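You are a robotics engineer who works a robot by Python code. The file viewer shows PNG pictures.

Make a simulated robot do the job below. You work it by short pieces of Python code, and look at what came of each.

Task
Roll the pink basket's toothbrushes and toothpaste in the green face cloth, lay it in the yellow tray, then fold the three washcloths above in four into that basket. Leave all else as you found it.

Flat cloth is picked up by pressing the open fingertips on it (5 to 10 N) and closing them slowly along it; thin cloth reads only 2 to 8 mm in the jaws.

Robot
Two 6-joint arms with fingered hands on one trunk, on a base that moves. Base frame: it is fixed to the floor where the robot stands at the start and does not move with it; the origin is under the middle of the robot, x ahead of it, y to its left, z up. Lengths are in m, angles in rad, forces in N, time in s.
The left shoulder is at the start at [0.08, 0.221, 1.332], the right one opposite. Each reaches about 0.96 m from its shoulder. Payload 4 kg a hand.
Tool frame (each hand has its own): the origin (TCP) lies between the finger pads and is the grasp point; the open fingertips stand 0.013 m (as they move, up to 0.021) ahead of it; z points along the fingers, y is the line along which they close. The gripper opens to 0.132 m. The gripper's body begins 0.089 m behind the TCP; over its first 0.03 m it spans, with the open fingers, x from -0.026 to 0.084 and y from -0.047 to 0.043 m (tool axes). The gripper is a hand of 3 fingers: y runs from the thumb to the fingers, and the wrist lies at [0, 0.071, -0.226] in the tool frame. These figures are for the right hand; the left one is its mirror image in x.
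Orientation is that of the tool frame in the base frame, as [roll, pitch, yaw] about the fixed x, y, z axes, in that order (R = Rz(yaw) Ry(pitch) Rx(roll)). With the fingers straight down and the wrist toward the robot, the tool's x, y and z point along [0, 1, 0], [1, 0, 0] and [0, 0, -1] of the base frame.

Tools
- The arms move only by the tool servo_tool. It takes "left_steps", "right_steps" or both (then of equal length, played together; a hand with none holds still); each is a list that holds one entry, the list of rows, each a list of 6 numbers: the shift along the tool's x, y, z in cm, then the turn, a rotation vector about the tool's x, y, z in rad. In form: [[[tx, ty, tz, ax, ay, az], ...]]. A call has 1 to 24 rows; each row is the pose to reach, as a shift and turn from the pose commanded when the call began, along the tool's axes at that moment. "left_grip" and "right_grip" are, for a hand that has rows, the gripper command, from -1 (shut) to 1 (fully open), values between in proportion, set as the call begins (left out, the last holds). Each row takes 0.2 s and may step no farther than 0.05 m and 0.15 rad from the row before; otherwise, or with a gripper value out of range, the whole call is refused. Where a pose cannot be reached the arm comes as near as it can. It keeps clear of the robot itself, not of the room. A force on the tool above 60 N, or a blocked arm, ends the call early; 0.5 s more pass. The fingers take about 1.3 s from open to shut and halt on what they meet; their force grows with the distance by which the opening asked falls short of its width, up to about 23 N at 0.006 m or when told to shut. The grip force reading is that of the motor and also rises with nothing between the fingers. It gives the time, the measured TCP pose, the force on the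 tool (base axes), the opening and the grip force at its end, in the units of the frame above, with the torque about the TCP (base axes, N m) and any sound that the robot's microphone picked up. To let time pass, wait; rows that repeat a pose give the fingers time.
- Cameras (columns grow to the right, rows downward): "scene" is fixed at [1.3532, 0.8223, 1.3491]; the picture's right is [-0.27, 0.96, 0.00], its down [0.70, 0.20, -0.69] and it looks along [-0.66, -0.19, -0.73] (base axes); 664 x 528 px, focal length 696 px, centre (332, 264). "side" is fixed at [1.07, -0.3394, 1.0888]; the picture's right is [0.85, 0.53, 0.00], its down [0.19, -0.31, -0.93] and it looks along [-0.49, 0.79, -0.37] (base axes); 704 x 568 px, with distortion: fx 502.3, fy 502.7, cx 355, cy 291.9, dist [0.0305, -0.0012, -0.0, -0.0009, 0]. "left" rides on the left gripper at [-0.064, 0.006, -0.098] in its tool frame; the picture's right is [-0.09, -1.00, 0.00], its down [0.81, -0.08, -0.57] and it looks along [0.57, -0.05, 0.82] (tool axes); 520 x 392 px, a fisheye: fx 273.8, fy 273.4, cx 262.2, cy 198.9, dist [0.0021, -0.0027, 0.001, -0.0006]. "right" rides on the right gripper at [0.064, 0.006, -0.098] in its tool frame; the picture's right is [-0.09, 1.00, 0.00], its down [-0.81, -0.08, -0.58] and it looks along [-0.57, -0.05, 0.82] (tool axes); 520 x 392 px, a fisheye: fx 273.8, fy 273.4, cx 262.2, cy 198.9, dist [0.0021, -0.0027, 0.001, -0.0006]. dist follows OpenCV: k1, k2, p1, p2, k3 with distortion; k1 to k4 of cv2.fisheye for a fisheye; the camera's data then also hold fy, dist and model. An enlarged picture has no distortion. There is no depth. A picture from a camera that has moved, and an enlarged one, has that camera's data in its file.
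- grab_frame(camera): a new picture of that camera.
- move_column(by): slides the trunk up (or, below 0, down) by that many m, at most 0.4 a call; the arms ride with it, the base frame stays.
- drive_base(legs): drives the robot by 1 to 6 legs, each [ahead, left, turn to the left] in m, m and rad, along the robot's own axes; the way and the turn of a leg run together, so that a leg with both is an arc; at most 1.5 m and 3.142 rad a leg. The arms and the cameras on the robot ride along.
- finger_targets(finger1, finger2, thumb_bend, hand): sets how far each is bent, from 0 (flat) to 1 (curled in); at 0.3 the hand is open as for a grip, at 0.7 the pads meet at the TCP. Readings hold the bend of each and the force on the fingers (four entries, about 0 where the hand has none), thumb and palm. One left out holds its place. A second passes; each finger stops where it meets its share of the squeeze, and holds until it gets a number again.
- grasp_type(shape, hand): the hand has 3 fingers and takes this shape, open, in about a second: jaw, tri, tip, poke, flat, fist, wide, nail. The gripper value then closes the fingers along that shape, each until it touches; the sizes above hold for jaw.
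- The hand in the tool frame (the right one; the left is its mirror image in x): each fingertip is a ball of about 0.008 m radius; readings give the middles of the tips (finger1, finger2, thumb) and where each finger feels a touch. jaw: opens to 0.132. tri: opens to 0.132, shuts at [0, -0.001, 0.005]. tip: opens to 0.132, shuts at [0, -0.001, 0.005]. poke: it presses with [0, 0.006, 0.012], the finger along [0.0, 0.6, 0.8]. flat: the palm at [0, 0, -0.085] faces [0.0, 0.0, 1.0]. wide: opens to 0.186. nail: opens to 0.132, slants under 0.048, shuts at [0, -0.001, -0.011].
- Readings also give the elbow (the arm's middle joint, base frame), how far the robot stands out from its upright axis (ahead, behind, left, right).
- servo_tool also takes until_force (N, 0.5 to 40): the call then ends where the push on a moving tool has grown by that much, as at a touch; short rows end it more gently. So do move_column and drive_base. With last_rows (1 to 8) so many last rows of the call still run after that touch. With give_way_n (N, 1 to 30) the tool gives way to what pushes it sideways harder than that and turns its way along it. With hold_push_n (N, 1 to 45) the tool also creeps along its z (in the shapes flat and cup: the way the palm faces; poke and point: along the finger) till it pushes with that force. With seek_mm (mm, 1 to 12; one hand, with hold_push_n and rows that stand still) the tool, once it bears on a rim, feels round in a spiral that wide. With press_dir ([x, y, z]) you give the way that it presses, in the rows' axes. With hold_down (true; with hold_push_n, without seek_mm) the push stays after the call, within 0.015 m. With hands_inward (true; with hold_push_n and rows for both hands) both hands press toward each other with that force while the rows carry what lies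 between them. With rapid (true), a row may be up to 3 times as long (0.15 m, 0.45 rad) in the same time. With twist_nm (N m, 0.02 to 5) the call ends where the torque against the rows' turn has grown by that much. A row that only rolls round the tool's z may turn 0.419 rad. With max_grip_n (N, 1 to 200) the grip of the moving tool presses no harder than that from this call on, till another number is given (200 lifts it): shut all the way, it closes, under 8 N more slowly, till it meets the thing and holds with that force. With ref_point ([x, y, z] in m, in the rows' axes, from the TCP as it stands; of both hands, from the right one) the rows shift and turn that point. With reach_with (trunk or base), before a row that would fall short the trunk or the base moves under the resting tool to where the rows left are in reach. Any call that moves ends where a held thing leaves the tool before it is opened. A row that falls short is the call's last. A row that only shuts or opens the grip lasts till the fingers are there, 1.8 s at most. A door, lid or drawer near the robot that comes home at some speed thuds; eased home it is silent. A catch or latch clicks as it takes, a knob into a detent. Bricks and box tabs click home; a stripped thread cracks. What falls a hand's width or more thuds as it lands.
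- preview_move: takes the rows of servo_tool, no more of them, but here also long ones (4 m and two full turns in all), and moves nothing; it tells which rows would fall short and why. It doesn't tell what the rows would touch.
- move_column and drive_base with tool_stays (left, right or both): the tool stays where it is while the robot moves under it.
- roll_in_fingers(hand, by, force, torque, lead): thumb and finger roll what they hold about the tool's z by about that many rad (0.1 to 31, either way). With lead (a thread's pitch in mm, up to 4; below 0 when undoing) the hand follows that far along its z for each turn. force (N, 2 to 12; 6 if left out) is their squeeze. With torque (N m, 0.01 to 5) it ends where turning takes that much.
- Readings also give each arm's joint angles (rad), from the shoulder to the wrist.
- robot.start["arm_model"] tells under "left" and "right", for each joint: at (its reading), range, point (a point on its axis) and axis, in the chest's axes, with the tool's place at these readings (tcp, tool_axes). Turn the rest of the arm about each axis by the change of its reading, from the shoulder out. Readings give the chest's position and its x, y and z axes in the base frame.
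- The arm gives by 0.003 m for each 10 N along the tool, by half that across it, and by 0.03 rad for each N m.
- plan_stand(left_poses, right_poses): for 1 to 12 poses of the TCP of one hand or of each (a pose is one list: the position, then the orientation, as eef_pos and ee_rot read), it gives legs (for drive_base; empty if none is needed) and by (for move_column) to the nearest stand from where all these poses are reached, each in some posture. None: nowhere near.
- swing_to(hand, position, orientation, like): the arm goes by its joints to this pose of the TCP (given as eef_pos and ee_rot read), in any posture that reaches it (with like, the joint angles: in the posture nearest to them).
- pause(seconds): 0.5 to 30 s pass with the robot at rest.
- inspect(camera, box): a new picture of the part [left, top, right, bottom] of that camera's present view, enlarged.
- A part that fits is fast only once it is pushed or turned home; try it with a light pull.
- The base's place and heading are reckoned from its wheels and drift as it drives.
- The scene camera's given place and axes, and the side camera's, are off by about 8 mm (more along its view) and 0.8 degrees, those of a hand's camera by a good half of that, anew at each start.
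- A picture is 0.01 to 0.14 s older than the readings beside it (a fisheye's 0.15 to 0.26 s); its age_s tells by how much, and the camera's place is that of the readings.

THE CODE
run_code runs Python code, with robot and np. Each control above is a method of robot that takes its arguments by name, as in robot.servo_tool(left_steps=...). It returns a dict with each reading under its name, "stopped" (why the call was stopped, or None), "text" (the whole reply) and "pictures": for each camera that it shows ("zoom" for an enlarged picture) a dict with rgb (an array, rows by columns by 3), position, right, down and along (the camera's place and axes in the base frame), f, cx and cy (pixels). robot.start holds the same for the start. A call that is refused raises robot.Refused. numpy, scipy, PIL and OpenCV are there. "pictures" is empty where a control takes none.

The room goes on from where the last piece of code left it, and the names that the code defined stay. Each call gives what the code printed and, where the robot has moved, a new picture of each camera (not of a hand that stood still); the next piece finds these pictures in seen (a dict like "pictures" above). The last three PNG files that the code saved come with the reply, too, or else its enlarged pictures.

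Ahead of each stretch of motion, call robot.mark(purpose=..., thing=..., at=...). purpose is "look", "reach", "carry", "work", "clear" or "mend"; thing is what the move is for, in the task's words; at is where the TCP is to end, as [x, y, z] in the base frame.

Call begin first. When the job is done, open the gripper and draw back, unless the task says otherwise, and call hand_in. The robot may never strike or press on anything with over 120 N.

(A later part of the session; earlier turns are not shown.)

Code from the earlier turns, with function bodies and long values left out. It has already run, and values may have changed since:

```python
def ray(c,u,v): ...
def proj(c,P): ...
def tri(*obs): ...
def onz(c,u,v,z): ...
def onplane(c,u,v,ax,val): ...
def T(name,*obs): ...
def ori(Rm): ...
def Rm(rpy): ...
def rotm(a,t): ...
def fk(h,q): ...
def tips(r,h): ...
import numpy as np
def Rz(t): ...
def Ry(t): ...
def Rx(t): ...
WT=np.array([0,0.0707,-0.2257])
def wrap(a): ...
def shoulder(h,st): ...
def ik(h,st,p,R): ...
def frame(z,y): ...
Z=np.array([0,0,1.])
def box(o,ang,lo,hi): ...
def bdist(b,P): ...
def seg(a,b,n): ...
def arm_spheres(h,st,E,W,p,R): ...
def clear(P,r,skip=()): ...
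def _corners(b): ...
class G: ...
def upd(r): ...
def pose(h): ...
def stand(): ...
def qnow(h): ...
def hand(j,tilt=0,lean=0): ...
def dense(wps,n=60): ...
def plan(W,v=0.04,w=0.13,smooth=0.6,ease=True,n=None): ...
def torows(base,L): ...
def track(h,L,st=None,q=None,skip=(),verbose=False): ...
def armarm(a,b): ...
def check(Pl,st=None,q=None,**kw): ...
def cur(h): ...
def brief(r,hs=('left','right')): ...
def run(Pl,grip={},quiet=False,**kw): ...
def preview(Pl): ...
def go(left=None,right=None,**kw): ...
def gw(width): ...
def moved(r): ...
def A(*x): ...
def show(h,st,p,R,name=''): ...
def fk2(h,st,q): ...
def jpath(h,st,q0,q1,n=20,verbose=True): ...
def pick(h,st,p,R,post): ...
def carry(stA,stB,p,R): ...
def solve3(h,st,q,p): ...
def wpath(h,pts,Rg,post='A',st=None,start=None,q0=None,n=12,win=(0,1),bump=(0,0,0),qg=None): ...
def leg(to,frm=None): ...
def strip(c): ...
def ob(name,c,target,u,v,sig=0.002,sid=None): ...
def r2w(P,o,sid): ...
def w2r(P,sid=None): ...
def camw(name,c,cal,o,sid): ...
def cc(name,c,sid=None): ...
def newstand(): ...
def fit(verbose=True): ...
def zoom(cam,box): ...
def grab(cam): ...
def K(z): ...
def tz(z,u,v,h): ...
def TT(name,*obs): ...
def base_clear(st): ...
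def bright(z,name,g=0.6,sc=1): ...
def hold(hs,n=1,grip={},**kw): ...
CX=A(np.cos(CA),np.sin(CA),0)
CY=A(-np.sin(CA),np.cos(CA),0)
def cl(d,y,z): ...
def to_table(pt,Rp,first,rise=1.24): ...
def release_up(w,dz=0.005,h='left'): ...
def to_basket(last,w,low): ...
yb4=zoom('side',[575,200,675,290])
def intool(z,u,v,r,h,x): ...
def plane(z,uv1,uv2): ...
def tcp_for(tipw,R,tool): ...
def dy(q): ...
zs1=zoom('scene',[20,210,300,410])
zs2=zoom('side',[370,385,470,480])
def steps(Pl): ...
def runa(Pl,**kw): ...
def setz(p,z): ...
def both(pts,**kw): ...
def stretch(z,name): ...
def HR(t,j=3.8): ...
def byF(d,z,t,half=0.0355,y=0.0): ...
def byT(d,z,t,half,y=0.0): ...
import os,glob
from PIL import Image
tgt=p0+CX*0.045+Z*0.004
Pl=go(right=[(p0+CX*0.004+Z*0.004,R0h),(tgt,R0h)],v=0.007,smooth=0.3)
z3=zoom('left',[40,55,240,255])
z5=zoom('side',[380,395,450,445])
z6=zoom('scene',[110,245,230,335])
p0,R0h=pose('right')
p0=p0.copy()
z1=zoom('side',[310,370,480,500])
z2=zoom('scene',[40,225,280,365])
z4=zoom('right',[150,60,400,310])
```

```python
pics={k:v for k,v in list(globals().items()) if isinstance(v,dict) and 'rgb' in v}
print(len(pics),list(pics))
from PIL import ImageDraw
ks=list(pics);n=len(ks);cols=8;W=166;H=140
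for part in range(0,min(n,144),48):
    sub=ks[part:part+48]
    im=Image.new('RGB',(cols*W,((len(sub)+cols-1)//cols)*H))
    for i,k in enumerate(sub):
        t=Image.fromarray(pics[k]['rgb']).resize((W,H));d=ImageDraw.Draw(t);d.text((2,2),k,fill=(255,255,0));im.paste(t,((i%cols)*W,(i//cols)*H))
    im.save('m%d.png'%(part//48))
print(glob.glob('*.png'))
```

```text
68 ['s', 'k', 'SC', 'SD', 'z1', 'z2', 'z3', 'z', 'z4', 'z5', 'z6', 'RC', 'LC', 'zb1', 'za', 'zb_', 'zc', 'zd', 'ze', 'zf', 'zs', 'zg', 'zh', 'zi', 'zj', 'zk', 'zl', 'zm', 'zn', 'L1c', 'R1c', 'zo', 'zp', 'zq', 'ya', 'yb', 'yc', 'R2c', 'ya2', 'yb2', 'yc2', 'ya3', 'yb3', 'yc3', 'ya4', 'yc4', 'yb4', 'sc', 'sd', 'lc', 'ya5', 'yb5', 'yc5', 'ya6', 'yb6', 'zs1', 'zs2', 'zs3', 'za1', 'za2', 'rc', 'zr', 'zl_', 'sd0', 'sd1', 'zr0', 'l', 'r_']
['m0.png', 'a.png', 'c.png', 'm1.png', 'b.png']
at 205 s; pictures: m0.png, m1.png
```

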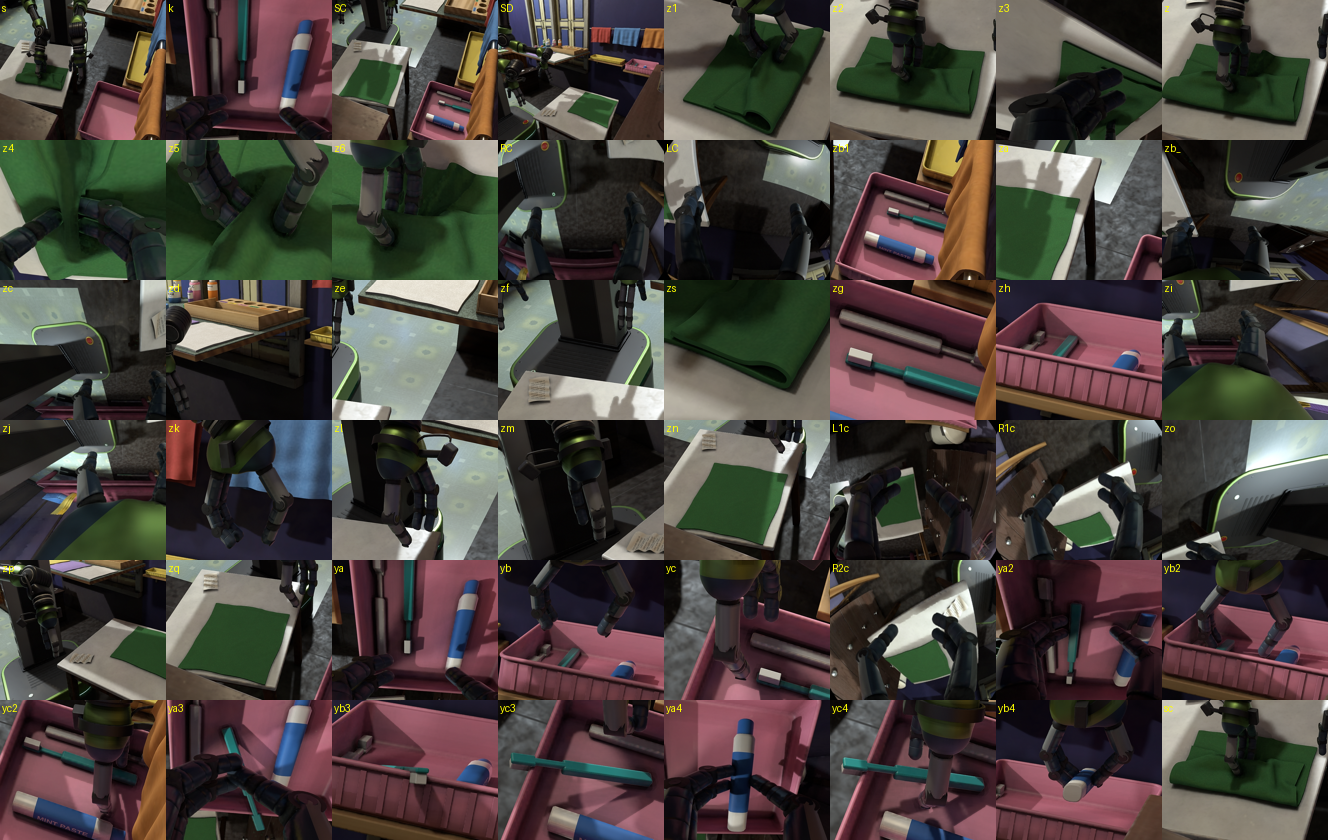

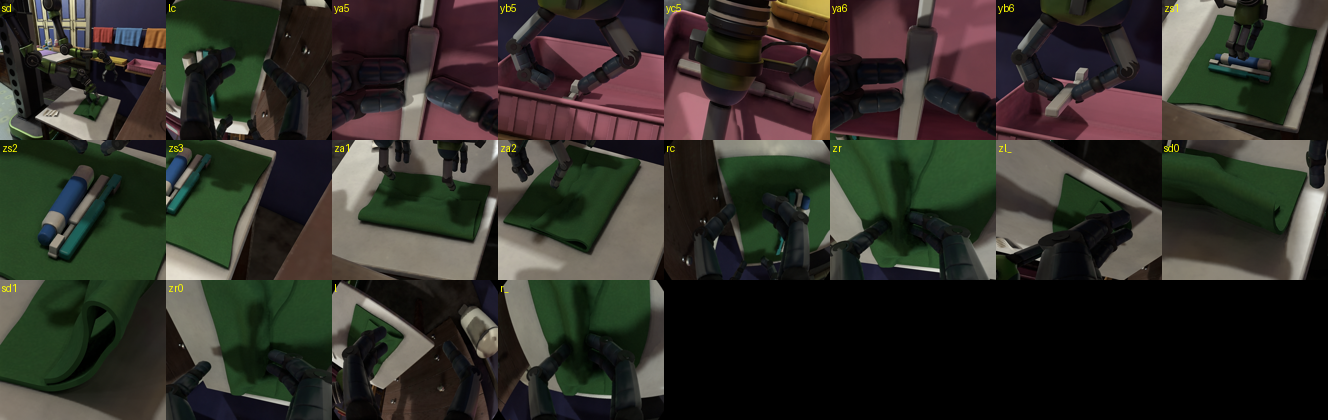

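```python
os.remove('m0.png');os.remove('m1.png')
bright(yb4,'a.png',0.55);bright(zs2,'b.png',0.55);bright(zs1,'c.png',0.55)
```

```text
at 205 s; pictures: a.png, b.png, c.png
```

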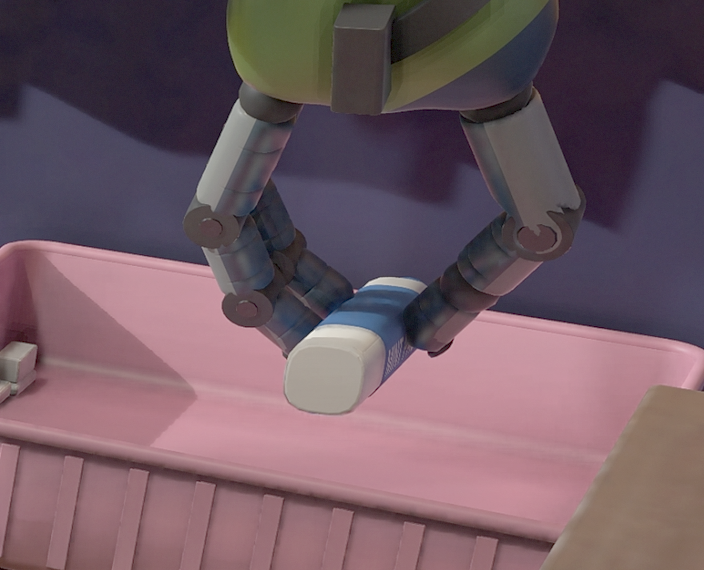

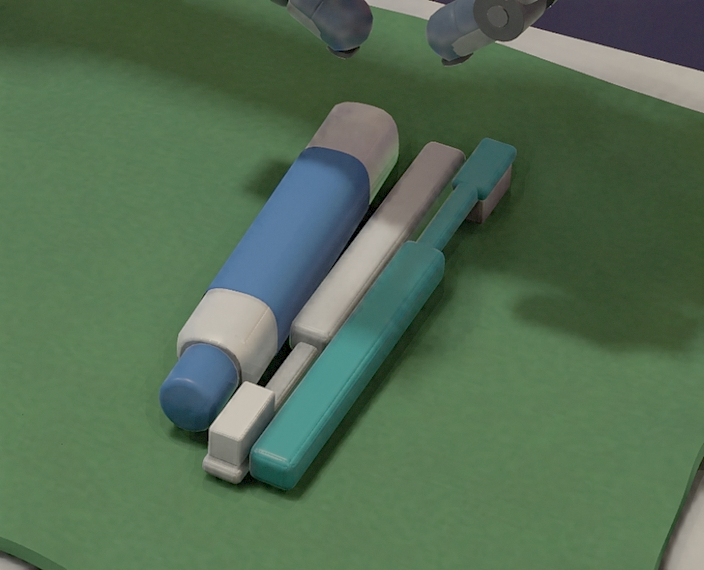

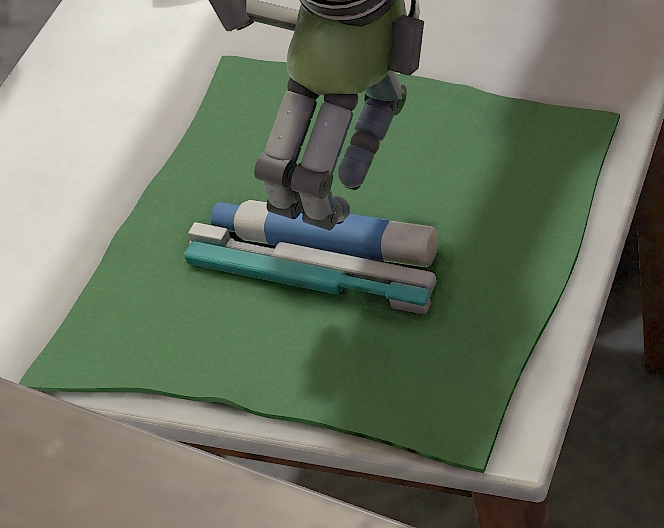

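```python
def fing_spheres(h,p,R,w):
    hw=w/2+0.008;k1=0.042+0.37*w/2*1.15;k2=hw+0.018*(1-w/0.132)
    P=[];r=[]
    for x,s in((0.012,1),(-0.012,1),(0,-1)):
        pts=np.array([[x,s*0.025,-0.10],[x,s*k1,-0.048],[x,s*k2,-0.016],[x,s*hw,0.005]])
        for a,b,rr in zip(pts[:-1],pts[1:],(0.012,0.011,0.009)):
            P.append(np.linspace(a,b,4));r+= [rr]*4
    return p+np.vstack(P)@R.T,np.array(r)
def full(h,st,p,R,w,q=None):
    sol=ik(h,st,p,R)
    if not sol: return None
    q0=qnow(h) if q is None else q
    qq,m,E,W=min(sol,key=lambda x:np.abs(x[0]-q0).max())
    P,r=arm_spheres(h,st,E,W,p,R);P2,r2=fing_spheres(h,p,R,w)
    return np.vstack([P,P2]),np.r_[r,r2],qq,m,clear(P,r)
def bytip(pt,R,tool): return (np.array(pt)-R@np.array(tool),R)
st=stand()
Rst=byF(0.152,0.519,12,half=0.053,y=0.0);fr=full('right',st,*Rst,0.09);print(fr[2:],dy(Rst[0]))
for j in(4,20,35):
  for lean in(-20,-30):
    for tilt in(-8,):
      out=[]
      for d in(0.22,0.265):
        p,R=bytip(cl(d,0.005,0.514),hand(j,tilt,lean),[0,-0.048,0.004]);f=full('left',st,p,R,0.078)
        T=p+np.array([[-0.012,0.048,0.005],[0.012,0.048,0.005]])@R.T
        out.append((round(armarm(f[:2],fr[:2]),3),round(f[3],2),round(f[4][0],3),f[4][1],T[:,2].round(3).tolist()) if f else None)
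      print(j,lean,tilt,out)
print(hand(4,-8,-30)[:,2])
for d in (0.255,):
    show('left',st,cl(d,0.08,0.521),HR(0),'Lpinch');show('right',st,cl(d,-0.08,0.521),HR(0),'Rpinch')
for d in (0.06,):
    show('left',st,cl(d,0.08,0.55),HR(0),'Lend');show('right',st,cl(d,-0.08,0.55),HR(0),'Rend')
```

```text
(array([-0.5296,  0.4355,  0.    ,  0.7441, -0.949 , -0.583 , -1.8795]), np.float64(0.7092349905498051), (np.float64(0.10090795790103106), 'table')) [0.1011 0.     0.5344]
4 -20 -8 [(np.float64(-0.002), np.float64(0.03), np.float64(0.014), 'desk', [0.522, 0.53]), (np.float64(0.025), np.float64(0.07), np.float64(-0.0), 'desk', [0.522, 0.53])]
4 -30 -8 [(np.float64(0.014), np.float64(0.31), np.float64(0.011), 'desk', [0.519, 0.531]), (np.float64(0.045), np.float64(0.3), np.float64(-0.007), 'desk', [0.519, 0.531])]
20 -20 -8 [(np.float64(-0.002), np.float64(0.57), np.float64(0.011), 'desk', [0.522, 0.53]), (np.float64(0.029), np.float64(0.63), np.float64(-0.001), 'desk', [0.522, 0.53])]
20 -30 -8 [(np.float64(0.022), np.float64(0.33), np.float64(0.001), 'desk', [0.519, 0.531]), (np.float64(0.051), np.float64(0.38), np.float64(-0.014), 'desk', [0.519, 0.531])]
35 -20 -8 [(np.float64(-0.007), np.float64(1.0), np.float64(0.011), 'desk', [0.522, 0.53]), (np.float64(0.024), np.float64(0.99), np.float64(-0.002), 'desk', [0.522, 0.53])]
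35 -30 -8 [(np.float64(0.022), np.float64(1.0), np.float64(-0.005), 'desk', [0.519, 0.531]), (np.float64(0.055), np.float64(0.93), np.float64(-0.019), 'desk', [0.519, 0.531])]
[-0.1043 -0.5036 -0.8576]
Lpinch d=0.591 
    [-0.3094 -0.0663  0.      1.4335 -0.2368 -0.6956 -2.7766] 0.23 0.011 desk
Rpinch d=0.602 
    [-0.5177 -0.0141  0.      1.3776 -0.5118 -0.8224 -2.3018] 0.7 0.09 table
    [-0.5177 -0.0141  0.      1.3776  2.6298  0.8224  0.8398] 0.23 0.09 table
Lend d=0.699 
    [-0.2238  0.5297  0.      0.7011 -0.1868 -0.5448 -2.8661] 0.14 0.119 table
Rend d=0.700 
    [-0.3124  0.5335  0.      0.6945 -0.4359 -0.6114 -2.4756] 0.53 0.119 table
    [-0.3124  0.5335  0.      0.6945  2.7057  0.6114  0.666 ] 0.16 0.119 table
at 205 s; pictures: none, as the robot has not moved
```

```python
import itertools
res=[]
for cz in(1.229,1.245,1.26):
  st=(stand()[0],stand()[1],stand()[2],cz)
  for rt,rw in((12,0.09),(18,0.07),(24,0.06),(30,0.06)):
    Rst=byF(0.152,0.519,rt,half=rw/2+0.008,y=-0.004);fr=full('right',st,*Rst,rw)
    if fr is None: continue
    reach=np.linalg.norm(Rst[0]+Rst[1]@WT-shoulder('right',st))
    if reach>0.712: continue
    for j,lean,tilt,lw in itertools.product((10,25,38,55),(-25,-32,-40),(-8,-16),(0.02,0.038,0.078)):
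        m=[]
        for d in(0.222,0.267):
            p,R=bytip(cl(d,0.008,0.514),hand(j,tilt,lean),[0,-lw/2-0.009,0.004]);f=full('left',st,p,R,lw)
            if f is None: m=None;break
            T=p+np.array([[-0.012,lw/2+.008,0.005],[0.012,lw/2+.008,0.005]])@R.T
            m.append((armarm(f[:2],fr[:2]),f[3],f[4][0],T[:,2].min()))
        if m is None: continue
        m=np.array(m).min(0)
        if m[1]>0.15 and m[3]>0.517: res.append((min(m[0],m[2]),cz,rt,rw,round(reach,3),j,lean,tilt,lw,m.round(3)))
res.sort(key=lambda x:-x[0])
for x in res[:14]: print(x)
print([x for x in res if x[1]==1.229][:4])
```

```text
(np.float64(0.017111728660905573), 1.245, 12, 0.09, np.float64(0.705), 10, -40, -16, 0.038, array([0.017, 0.582, 0.019, 0.517]))
(np.float64(0.016769148415215436), 1.26, 18, 0.07, np.float64(0.706), 10, -40, -16, 0.078, array([0.017, 0.607, 0.019, 0.526]))
(np.float64(0.012526001795520214), 1.26, 18, 0.07, np.float64(0.706), 25, -32, -16, 0.038, array([0.013, 0.165, 0.018, 0.52 ]))
(np.float64(0.012335254192304877), 1.245, 18, 0.07, np.float64(0.695), 10, -40, -16, 0.038, array([0.012, 0.582, 0.019, 0.517]))
(np.float64(0.012335254192304877), 1.26, 18, 0.07, np.float64(0.706), 10, -40, -16, 0.038, array([0.012, 0.625, 0.029, 0.517]))
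(np.float64(0.012320973811629311), 1.245, 12, 0.09, np.float64(0.705), 10, -32, -16, 0.078, array([0.019, 0.32 , 0.012, 0.529]))
(np.float64(0.012142860790348847), 1.26, 24, 0.06, np.float64(0.703), 10, -40, -16, 0.078, array([0.012, 0.607, 0.019, 0.526]))
(np.float64(0.01209152770522122), 1.245, 12, 0.09, np.float64(0.705), 10, -32, -16, 0.038, array([0.012, 0.331, 0.022, 0.52 ]))
(np.float64(0.010995792352393438), 1.245, 18, 0.07, np.float64(0.695), 10, -32, -16, 0.078, array([0.011, 0.32 , 0.012, 0.529]))
(np.float64(0.010995792352393438), 1.26, 18, 0.07, np.float64(0.706), 10, -32, -16, 0.078, array([0.011, 0.348, 0.024, 0.529]))
(np.float64(0.0098432402300129), 1.26, 18, 0.07, np.float64(0.706), 25, -40, -16, 0.038, array([0.021, 0.503, 0.01 , 0.517]))
(np.float64(0.0098432402300129), 1.26, 24, 0.06, np.float64(0.703), 25, -40, -16, 0.038, array([0.016, 0.503, 0.01 , 0.517]))
(np.float64(0.0098432402300129), 1.26, 30, 0.06, np.float64(0.705), 25, -40, -16, 0.038, array([0.012, 0.503, 0.01 , 0.517]))
(np.float64(0.008965647798819407), 1.26, 18, 0.07, np.float64(0.706), 25, -32, -16, 0.078, array([0.009, 0.211, 0.013, 0.529]))
[(np.float64(0.007778408689584633), 1.229, 12, 0.09, np.float64(0.694), 10, -32, -16, 0.038, array([0.012, 0.303, 0.008, 0.52 ])), (np.float64(0.007070393559391413), 1.229, 18, 0.07, np.float64(0.683), 10, -32, -16, 0.038, array([0.007, 0.303, 0.008, 0.52 ])), (np.float64(0.004228007605173022), 1.229, 12, 0.09, np.float64(0.694), 10, -40, -16, 0.038, array([0.017, 0.544, 0.004, 0.517])), (np.float64(0.004228007605173022), 1.229, 18, 0.07, np.float64(0.683), 10, -40, -16, 0.038, array([0.012, 0.544, 0.004, 0.517]))]
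at 205 s; pictures: none, as the robot has not moved
```

```python
p0,R0h=pose('right');G.cmd['right']=None
t1=cl(0.122,-0.002,0.543)
robot.mark(purpose='clear',thing='green face cloth',at=[float(x) for x in t1+Z*0.016])
r=run({'right':[(p0+(t1-p0)*u,HR(12)) for u in (0.25,0.55,0.85,1.0)]},grip={'right':gw(0.09)},max_grip_n=200)
r=moved(robot.move_column(by=0.016))
z1=zoom('side',[310,370,480,500]);bright(z1,'a.png',0.55)
z2=zoom('scene',[40,225,280,365]);bright(z2,'b.png',0.55)
z4=zoom('right',[100,20,420,340]);stretch(z4,'c.png')
print([dy(t) for t in tips(G.r,'right')])
```

```text
right miss [ 0.0021 -0.001   0.    ] 0.005
t 206.2 stopped: None chest [0.1691, 0.2718, 1.2303]
  right [0.7631, 0.3756, 0.543] F [0.1, 0.6, -0.3] w 0.0898 g 0.0 q [-0.552, 0.349, 0.0, 0.913, -0.869, -0.644, -1.974]
  | right joints allow a turn about the tool's z of: [1.047, -0.349]
  | stops so far: 1
t 206.9 stopped: None chest [0.1685, 0.273, 1.2456]
  left [0.7453, 0.6133, 0.6471] F [0.0, -0.8, 0.4] w 0.0783 g 0.0 q [0.082, 0.213, 0.0, 1.419, -0.19, -0.937, -2.576]
  right [0.7623, 0.3767, 0.5591] F [-0.1, 0.4, 0.9] w 0.0898 g 0.0 q [-0.552, 0.351, 0.0, 0.908, -0.873, -0.642, -1.97]
  | stops so far: 1
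[0.1682, 0.2698, 0.14]
[array([ 0.1723, -0.0143,  0.5435]), array([0.1712, 0.0095, 0.5432]), array([ 0.067 , -0.0017,  0.566 ])]
at 207 s; pictures: scene, right, left, side, a.png, b.png, c.png
```

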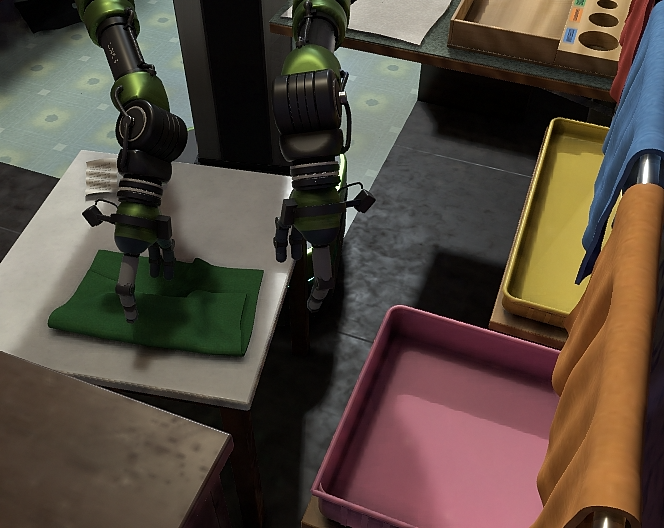

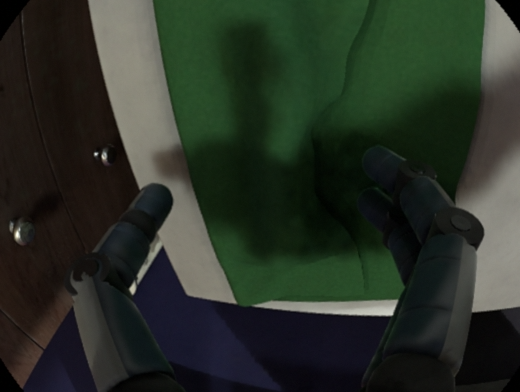

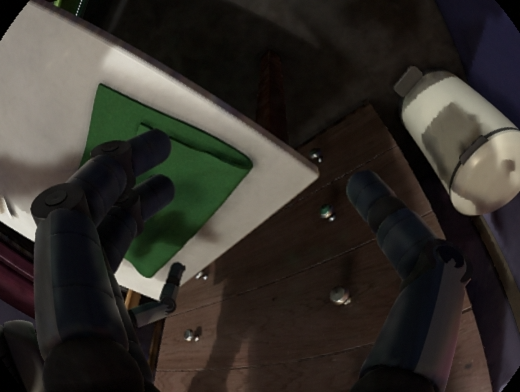

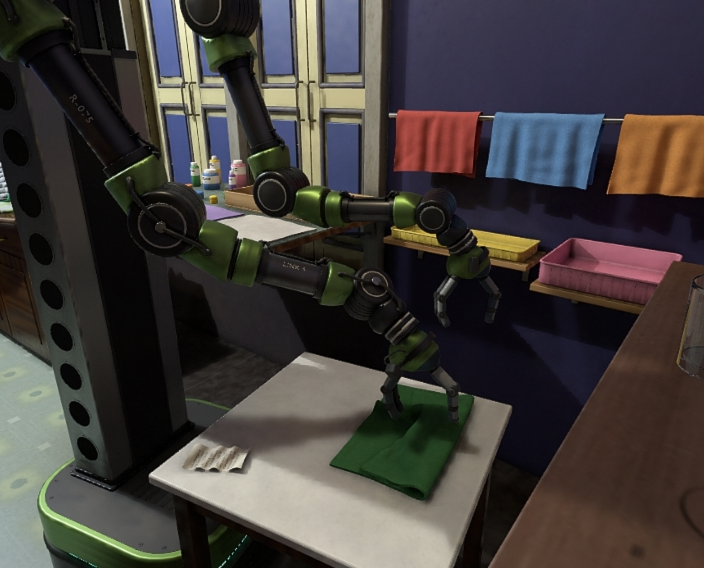

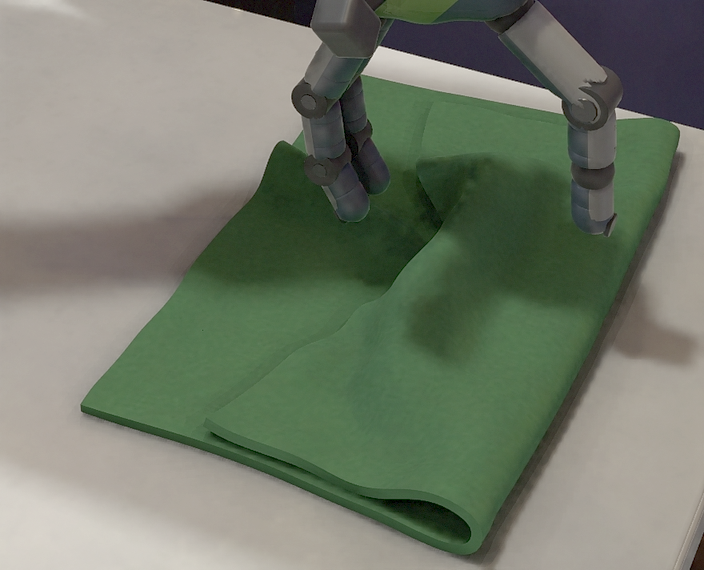

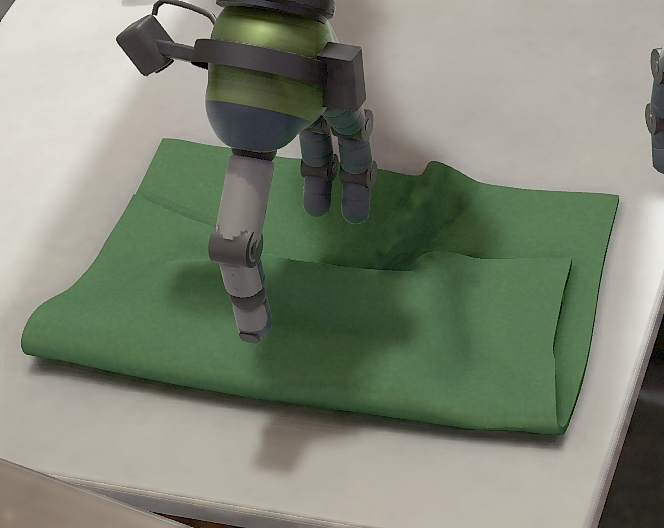

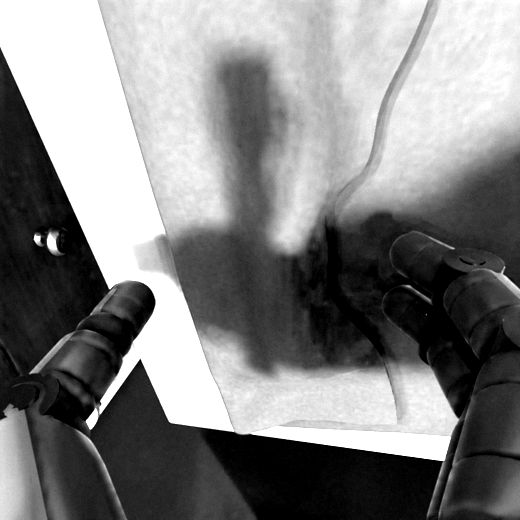

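```python
for nm,z,u,v,h in [('flap mid R',z4,332,230,0.512),('flap mid R',z4,332,230,0.525),('flap mid',z4,335,290,0.512),('flap -',z4,372,160,0.51),('flap --',z4,400,70,0.509),('flap +',z4,385,355,0.515),('apex',z4,172,235,0.516),('apex',z4,130,110,0.516),('apex',z4,205,360,0.516)]:
    print(nm,dy(tz(z,u,v,h)))
for u,v in[(165,139),(230,148),(295,158),(385,172),(420,175),(480,184),(550,190),(618,195)]: print('tail',dy(tz(z2,u,v,0.504)))
TT('wrinkle',(z1,280,141),(z2,432,162));print(dy(TT('wrinkle',(z1,280,141),(z2,432,162))))
print(dy(TT('flap bump',(z1,418,160),(z2,432,251))))
z5=zoom('right',[270,90,390,260]);bright(z5,'a.png',0.4)
z6=zoom('side',[385,390,445,450]);bright(z6,'b.png',0.45)
```

```text
flap mid R [ 0.1418 -0.0112  0.512 ]
flap mid R [ 0.1422 -0.0169  0.525 ]
flap mid [0.1445 0.0221 0.512 ]
flap - [ 0.1566 -0.0407  0.51  ]
flap -- [ 0.1631 -0.07    0.509 ]
flap + [0.1738 0.0625 0.515 ]
apex [ 0.062  -0.0096  0.516 ]
apex [ 0.0581 -0.0653  0.516 ]
apex [0.0616 0.0807 0.516 ]
tail [ 0.2318 -0.147   0.504 ]
tail [ 0.2333 -0.1049  0.504 ]
tail [ 0.2339 -0.0629  0.504 ]
tail [ 0.2348 -0.0053  0.504 ]
tail [0.237  0.0161 0.504 ]
tail [0.2378 0.0539 0.504 ]
tail [0.2422 0.0964 0.504 ]
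tail [0.2471 0.1372 0.504 ]
wrinkle [0.6531 0.4026 0.5293] 0.0009
wrinkle [0.6531 0.4026 0.5293] 0.0009
[0.228  0.031  0.5293]
flap bump [0.7133 0.4287 0.5253] 0.0015
[0.1661 0.0531 0.5253]
at 207 s; pictures: a.png, b.png
```

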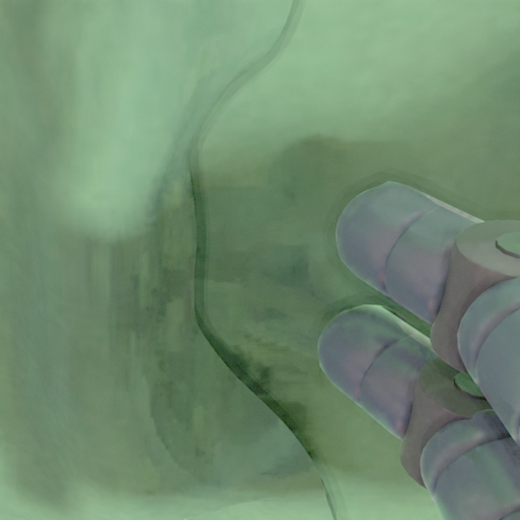

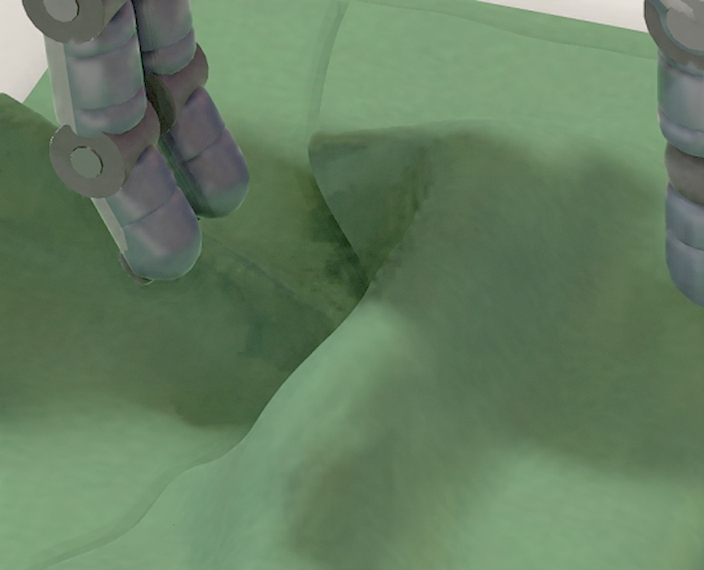

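```python
yR=-0.006
Ra=byF(0.162,0.527,12,half=0.053,y=yR);Rb=byF(0.154,0.5195,12,half=0.053,y=yR)
RL=hand(12,-16,-36);TH=[0,-0.031,0.004]
La=bytip(cl(0.228,0.035,0.565),RL,TH);Lb=bytip(cl(0.222,-0.002,0.519),RL,TH)
p0,R0l=cur('left')
Lm=(cl(0.20,0.13,0.615),hand(22,-9,-25))
Pl=go(left=[Lm,La,Lb],right=[(0.5*(cur('right')[0]+Ra[0]),HR(12)),Ra,Rb],v=0.035,w=0.12)
res=check(Pl,skip=('table',))
st=stand()
print([round(armarm(full('left',st,*a,0.045)[:2],full('right',st,*b,0.09)[:2]),3) for a,b in zip(Pl['left'],Pl['right'])])
print([q.round(2) for q in res['left']['qs']][::2])
preview(Pl)
```

```text
left 11 rows {'ok': np.False_, 'clear': (0.032, 'desk', 7), 'margin': 0.037, 'jump': 3.07, 'q': array([-0.1317,  0.0954,  0.    ,  1.1148, -2.4271,  0.7454, -0.083 ])}
right 11 rows {'ok': np.True_, 'clear': (0.231, 'desk', 0), 'margin': 0.622, 'jump': 0.05, 'q': array([-0.5215,  0.4555,  0.    ,  0.6572, -1.035 , -0.5402, -1.7819])}
 arm-arm 0.028
[np.float64(0.132), np.float64(0.122), np.float64(0.108), np.float64(0.094), np.float64(0.081), np.float64(0.065), np.float64(0.047), np.float64(0.032), np.float64(0.02), np.float64(0.012), np.float64(0.009)]
[array([ 0.08,  0.19,  0.  ,  1.44, -0.13, -0.94, -2.62]), array([ 0.07,  0.1 ,  0.  ,  1.49,  0.12, -0.93, -2.8 ]), array([ 0.05,  0.04,  0.  ,  1.49,  0.36, -0.94, -2.96]), array([ 0.  ,  0.02,  0.  ,  1.42, -2.6 ,  0.93,  0.04]), array([-0.07,  0.05,  0.  ,  1.26, -2.47,  0.85, -0.05]), array([-0.13,  0.1 ,  0.  ,  1.11, -2.43,  0.75, -0.08])]
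preview: left hand would fall short: row 7, 8, 9, 10, 11 (row 7: joint 6 at its end (1 is at the shoulder); short by 0.031 m and 0.105 rad; another posture of the arm reaches the last pose; with reach_with the robot looks for a place from which the rows are in reach)
left fingertips at the last pose, as now bent (base frame): [[0.582, 0.377, 0.528], [0.587, 0.358, 0.542], [0.679, 0.372, 0.514]]
right fingertips at the last pose, as now bent (base frame): [[0.73, 0.358, 0.519], [0.728, 0.382, 0.519], [0.833, 0.376, 0.542]]
at 207 s; pictures: scene, side
```

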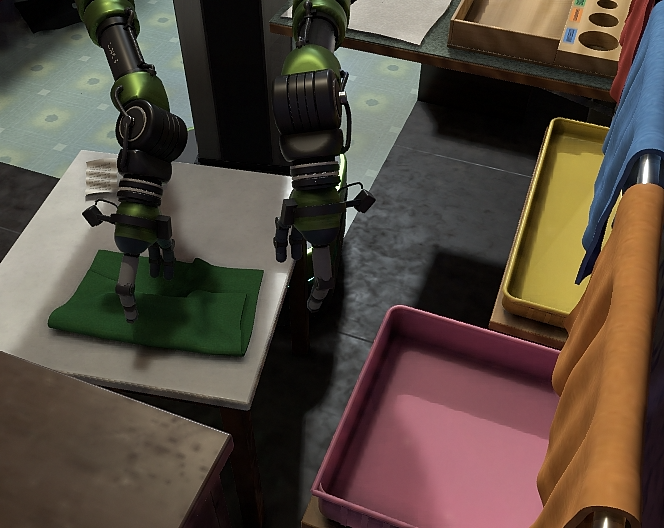

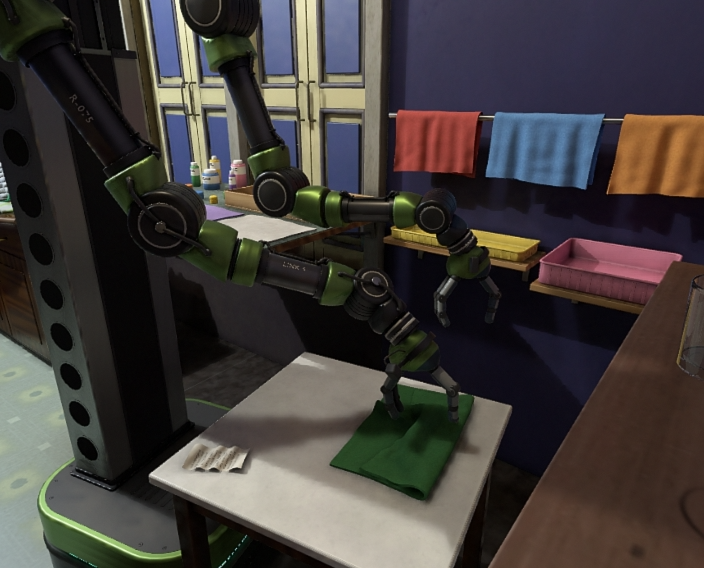

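```python
def fullA(h,st,p,R,w):
    sol=[x for x in ik(h,st,p,R) if abs(x[0][4])<1.9 and x[0][5]<0 and x[0][3]>0.2 and x[0][6]<0]
    if not sol: return None
    qq,m,E,W=sol[0];P,r=arm_spheres(h,st,E,W,p,R);P2,r2=fing_spheres(h,p,R,w)
    return np.vstack([P,P2]),np.r_[r,r2],qq,m,clear(P,r)
res=[];st=stand()
for rl in(0,10,18):
    Rr=hand(3.8,12,rl);Rst=bytip(cl(0.154,-0.006,0.5195+0.012*np.sin(np.radians(rl))*0.6),Rr,[0,0.053,0.005]);fr=fullA('right',st,*Rst,0.09)
    if fr is None: print(rl,'none');continue
    reach=np.linalg.norm(Rst[0]+Rr@WT-shoulder('right',st));print(rl,reach,fr[2])
    for j,lean,tilt,lw in itertools.product((15,25,35,45,60,75),(0,-10,-20,-30,-38),(-8,-16,-26,-36),(0.01,0.038,0.078)):
        m=[]
        for d in(0.222,0.27):
            p,R=bytip(cl(d,0.0,0.514),hand(j,tilt,lean),[0,-lw/2-0.009,0.004]);f=fullA('left',st,p,R,lw)
            if f is None: m=None;break
            T=p+np.array([[-0.012,lw/2+.008,0.005],[0.012,lw/2+.008,0.005]])@R.T
            m.append((armarm(f[:2],fr[:2]),f[3],f[4][0],T[:,2].min()))
        if m is None: continue
        m=np.array(m).min(0)
        if m[1]>0.1 and m[3]>0.516: res.append((round(min(m[0],m[2]),3),rl,j,lean,tilt,lw,m.round(3)))
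res.sort(key=lambda x:-x[0])
for rl in(0,10,18):
    for x in [x for x in res if x[1]==rl][:6]: print(x)
```

```text
0 0.7026594166530765 [-0.5216  0.4534  0.      0.6624 -1.0306 -0.5419 -1.787 ]
10 0.6900720965654855 [-0.4535  0.365   0.      0.7989 -0.8549 -0.4155 -1.8654]
18 0.6852476136219171 [-0.3964  0.3219  0.      0.8436 -0.6933 -0.2984 -1.9414]
(np.float64(0.022), 0, 45, -30, -36, 0.01, array([0.022, 0.414, 0.029, 0.521]))
(np.float64(0.021), 0, 45, -30, -36, 0.038, array([0.021, 0.452, 0.024, 0.535]))
(np.float64(0.02), 0, 35, -30, -36, 0.078, array([0.02 , 0.27 , 0.027, 0.556]))
(np.float64(0.019), 0, 45, -38, -36, 0.01, array([0.024, 0.19 , 0.019, 0.518]))
(np.float64(0.018), 0, 45, -30, -36, 0.078, array([0.02 , 0.5  , 0.018, 0.556]))
(np.float64(0.016), 0, 35, -30, -36, 0.038, array([0.016, 0.225, 0.034, 0.535]))
(np.float64(0.028), 10, 60, -20, -36, 0.01, array([0.028, 0.949, 0.03 , 0.524]))
(np.float64(0.025), 10, 45, -30, -36, 0.01, array([0.025, 0.414, 0.029, 0.521]))
(np.float64(0.024), 10, 35, -30, -36, 0.078, array([0.024, 0.27 , 0.027, 0.556]))
(np.float64(0.024), 10, 45, -30, -36, 0.038, array([0.027, 0.452, 0.024, 0.535]))
(np.float64(0.023), 10, 45, -20, -36, 0.038, array([0.023, 0.639, 0.034, 0.54 ]))
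(np.float64(0.023), 10, 60, -20, -36, 0.038, array([0.023, 0.98 , 0.027, 0.54 ]))
(np.float64(0.031), 18, 75, -10, -36, 0.01, array([0.031, 0.887, 0.034, 0.527]))
(np.float64(0.03), 18, 60, -10, -36, 0.01, array([0.03 , 0.907, 0.038, 0.527]))
(np.float64(0.03), 18, 60, -20, -36, 0.01, array([0.034, 0.949, 0.03 , 0.524]))
(np.float64(0.028), 18, 45, -20, -36, 0.078, array([0.028, 0.679, 0.031, 0.562]))
(np.float64(0.028), 18, 45, -30, -36, 0.01, array([0.028, 0.414, 0.029, 0.521]))
(np.float64(0.027), 18, 45, -20, -26, 0.038, array([0.027, 0.846, 0.027, 0.532]))
at 207 s; pictures: none, as the robot has not moved
```

```python
RL=hand(42,-31,-28);TH=[0,-0.028,0.004]
La=bytip(cl(0.226,0.025,0.555),RL,TH);Lb=bytip(cl(0.221,-0.003,0.5185),RL,TH)
Lm=(cl(0.21,0.12,0.615),hand(41,-20,-22))
Pl=go(left=[Lm,La,Lb],right=[(0.5*(cur('right')[0]+Ra[0]),HR(12)),Ra,Rb],v=0.035,w=0.12)
res=check(Pl,skip=('table',))
cl_=[round(armarm(fullA('left',st,*a,0.045)[:2],fullA('right',st,*b,0.09)[:2]),3) for a,b in zip(Pl['left'],Pl['right'])];print(cl_)
pv=preview(Pl)
if res['left']['ok'] and res['right']['ok'] and min(cl_)>0.01 and 'short' not in pv['text']:
    robot.mark(purpose='reach',thing='green face cloth (tail and front of the bundle)',at=[float(x) for x in Lb[0]])
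    r=run(Pl,grip={'left':gw(0.038)})
    print([dy(t) for t in tips(G.r,'right')],[dy(t) for t in tips(G.r,'left')])
    z1=zoom('side',[310,370,480,500]);bright(z1,'a.png',0.55)
    z2=zoom('scene',[40,225,280,365]);bright(z2,'b.png',0.55)
```

```text
left 11 rows {'ok': np.True_, 'clear': (0.033, 'desk', 5), 'margin': 0.429, 'jump': 0.09, 'q': array([-0.2027,  0.1107,  0.    ,  1.1502,  0.2956, -0.8143, -2.4612])}
right 11 rows {'ok': np.True_, 'clear': (0.231, 'desk', 0), 'margin': 0.622, 'jump': 0.05, 'q': array([-0.5215,  0.4555,  0.    ,  0.6572, -1.035 , -0.5402, -1.7819])}
 arm-arm 0.005
[np.float64(0.131), np.float64(0.117), np.float64(0.1), np.float64(0.083), np.float64(0.068), np.float64(0.057), np.float64(0.046), np.float64(0.03), np.float64(0.018), np.float64(0.011), np.float64(0.005)]
preview: every row is in reach
left fingertips at the last pose, as now bent (base frame): [[0.595, 0.347, 0.546], [0.609, 0.332, 0.557], [0.679, 0.379, 0.508]]
right fingertips at the last pose, as now bent (base frame): [[0.73, 0.358, 0.519], [0.728, 0.382, 0.519], [0.833, 0.376, 0.542]]
at 207 s; pictures: scene, side
```

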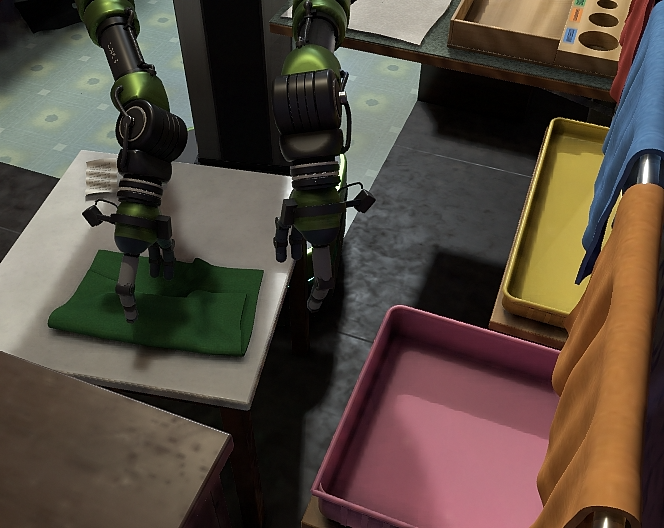

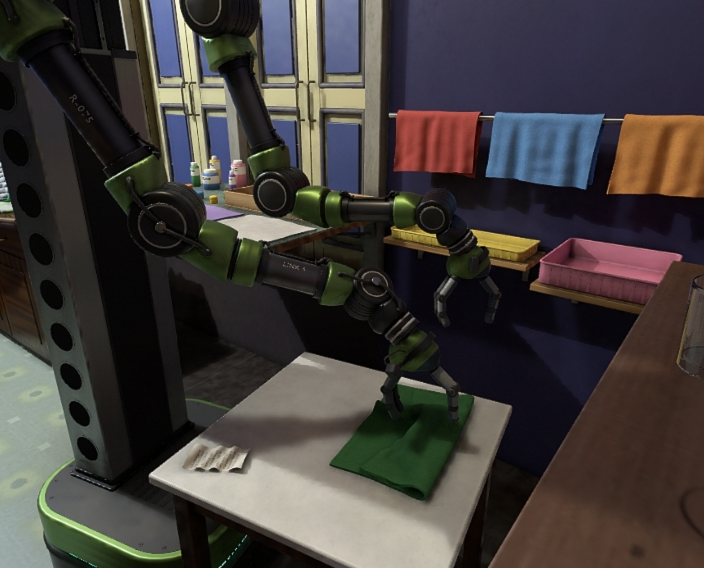

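```python
Rr=hand(3.8,12,7);FT=[0,0.053,0.005]
Ra=bytip(cl(0.162,-0.006,0.528),Rr,FT);Rb=bytip(cl(0.154,-0.006,0.5205),Rr,FT)
RL=hand(45,-35,-29)
La=bytip(cl(0.226,0.025,0.555),RL,TH);Lb=bytip(cl(0.221,0.0,0.5185),RL,TH)
Lm=(cl(0.21,0.12,0.615),hand(42,-22,-22))
Pl=go(left=[Lm,La,Lb],right=[(0.5*(cur('right')[0]+Ra[0]),hand(3.8,12,4)),Ra,Rb],v=0.035,w=0.12)
res=check(Pl,skip=('table',))
cl_=[round(float(armarm(fullA('left',st,*a,0.045)[:2],fullA('right',st,*b,0.09)[:2])),3) for a,b in zip(Pl['left'],Pl['right'])];print(cl_)
pv=preview(Pl)
if res['left']['ok'] and res['right']['ok'] and min(cl_)>0.01 and 'short' not in pv['text']:
    robot.mark(purpose='reach',thing='green face cloth (tail and front of the bundle)',at=[float(x) for x in Lb[0]])
    r=run(Pl,grip={'left':gw(0.038)})
    print([dy(t) for t in tips(G.r,'right')],[dy(t) for t in tips(G.r,'left')])
    z1=zoom('side',[310,370,480,500]);bright(z1,'a.png',0.55)
    z2=zoom('scene',[40,225,280,365]);bright(z2,'b.png',0.55)
```

```text
left 11 rows {'ok': np.True_, 'clear': (0.034, 'desk', 5), 'margin': 0.428, 'jump': 0.09, 'q': array([-0.1671,  0.1294,  0.    ,  1.1117,  0.3699, -0.8349, -2.4997])}
right 11 rows {'ok': np.True_, 'clear': (0.232, 'desk', 0), 'margin': 0.735, 'jump': 0.04, 'q': array([-0.4744,  0.3865,  0.    ,  0.7699, -0.9066, -0.4564, -1.8446])}
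 arm-arm 0.042
[0.133, 0.121, 0.107, 0.094, 0.082, 0.07, 0.056, 0.039, 0.03, 0.025, 0.023]
preview: every row is in reach
left fingertips at the last pose, as now bent (base frame): [[0.596, 0.351, 0.549], [0.611, 0.336, 0.561], [0.679, 0.381, 0.507]]
right fingertips at the last pose, as now bent (base frame): [[0.73, 0.358, 0.519], [0.728, 0.382, 0.522], [0.833, 0.374, 0.543]]
  left miss [-0.0008 -0.0004 -0.0005] 0.002
  right miss [-0.0017 -0.0019  0.0003] 0.003
t 209.6 stopped: None chest [0.1689, 0.2727, 1.2453]
  left [0.6401, 0.3637, 0.5349] F [-0.4, 0.4, -0.8] w 0.0378 g 0.1 q [-0.161, 0.131, 0.0, 1.114, 0.374, -0.84, -2.505]
  right [0.7785, 0.3701, 0.5366] F [0.7, 0.5, -0.4] w 0.0898 g 0.1 q [-0.478, 0.391, 0.0, 0.77, -0.904, -0.461, -1.848]
  | left joints allow a turn about the tool's z of: [0.175, -1.571]
  | right joints allow a turn about the tool's z of: [0.873, -0.175]
  | stops so far: 1
[array([ 0.1568, -0.0196,  0.5199]), array([0.1554, 0.0041, 0.5225]), array([ 0.0512, -0.0106,  0.5433])] [array([ 0.2731, -0.0104,  0.5385]), array([ 0.2581, -0.0261,  0.5503]), array([0.2225, 0.0001, 0.5178])]
at 210 s; pictures: scene, right, left, side, a.png, b.png
```

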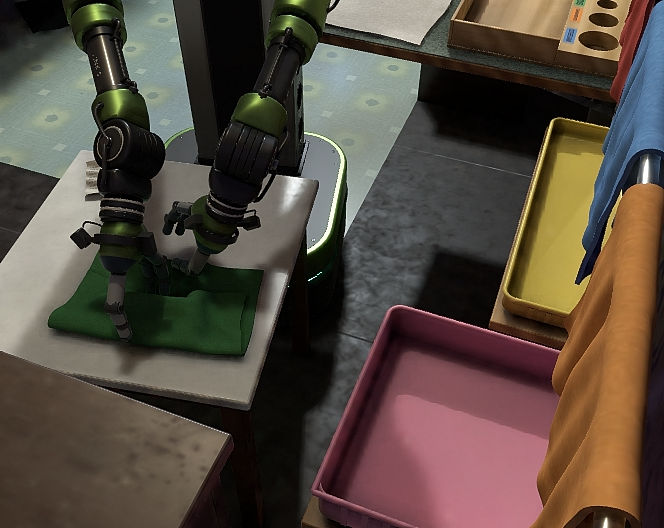

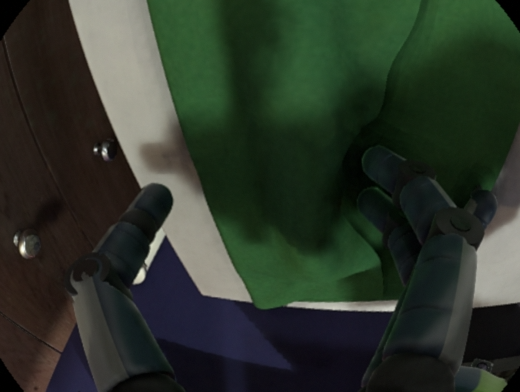

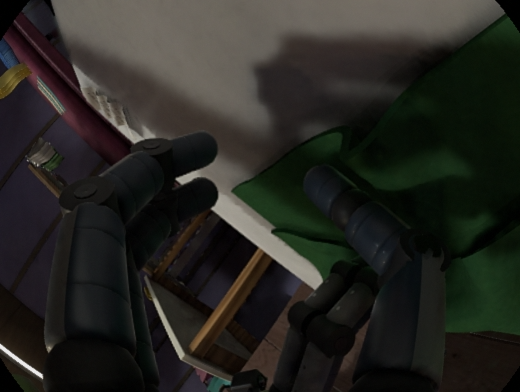

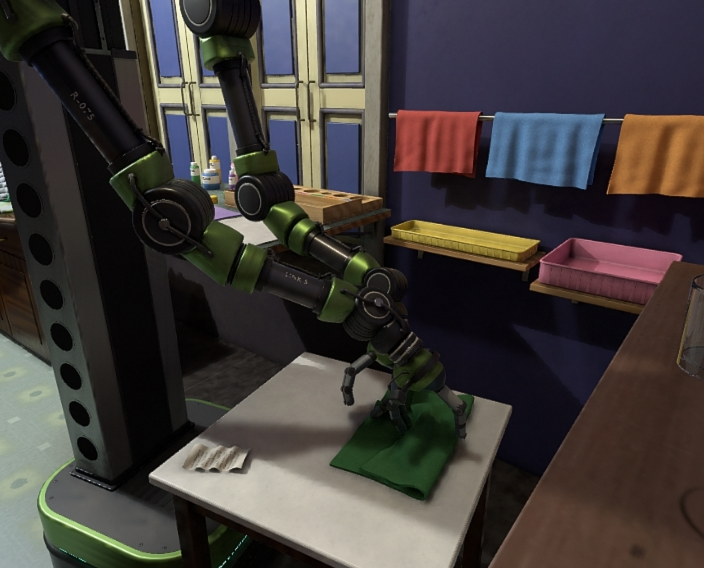

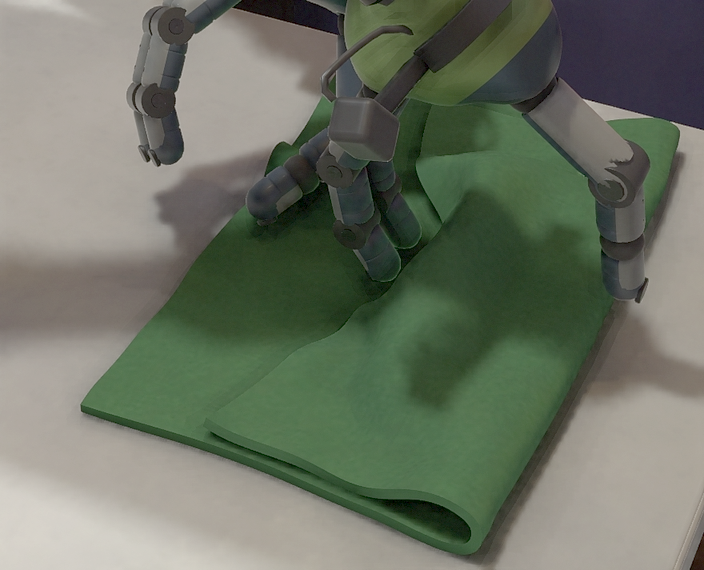

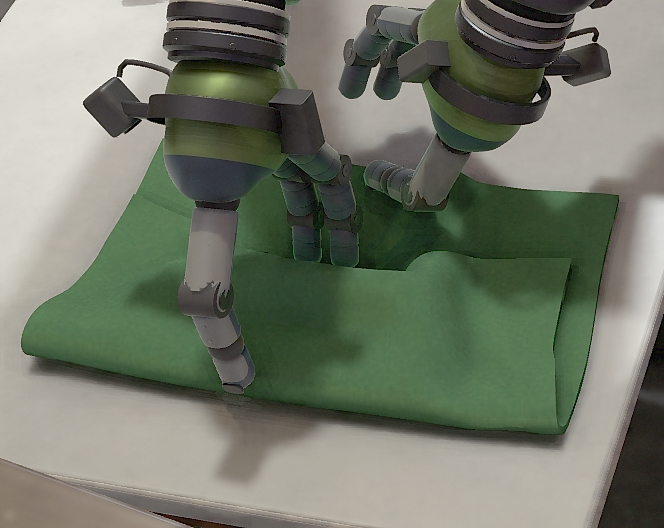

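```python
pl,Rl=cur('left');pr,Rr_=cur('right')
robot.mark(purpose='work',thing='green face cloth (draw the roll snug)',at=[float(x) for x in pl-CX*0.05-Z*0.005])
r=run({'left':[(pl-Z*0.002,Rl),(pl-Z*0.004,Rl)],'right':[(pr+CY*0.004+CX*0.001,Rr_),(pr+CY*0.008+CX*0.002,Rr_)]},quiet=True)
pl,Rl=cur('left')
ds=[0,0,0,0.002,0.006,0.012,0.018,0.024,0.030,0.036,0.042,0.047,0.05]
r=run({'left':[(pl-CX*d,Rl) for d in ds]},hold_push_n=4,press_dir=[float(x) for x in Rl.T@(-Z)])
print(G.r['right_ft_force'],[dy(t) for t in tips(G.r,'right')],[dy(t) for t in tips(G.r,'left')])
z1=zoom('side',[300,370,470,500]);bright(z1,'a.png',0.55)
z2=zoom('scene',[45,215,285,355]);bright(z2,'b.png',0.55)
z4=zoom('right',[150,20,470,340]);stretch(z4,'c.png')
```

```text
left miss [ 0.0028  0.     -0.0004] 0.007
t 213.6 stopped: None chest [0.1683, 0.2728, 1.2453]
  left [0.5938, 0.3608, 0.531] F [1.9, 0.7, 3.7] w 0.0371 g 0.1 q [-0.173, -0.005, 0.0, 1.26, 0.365, -0.834, -2.487]
  | left joints allow a turn about the tool's z of: [0.175, -2.094]
  | stops so far: 1
[-0.2, 0.0, 0.2] [array([ 0.1537, -0.0101,  0.5205]), array([0.1524, 0.0135, 0.5231]), array([ 0.0482, -0.0013,  0.5439])] [array([ 0.3195, -0.0102,  0.5344]), array([ 0.3046, -0.026 ,  0.5462]), array([ 0.2676, -0.0004,  0.5133])]
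at 214 s; pictures: scene, right, left, side, a.png, b.png, c.png
```

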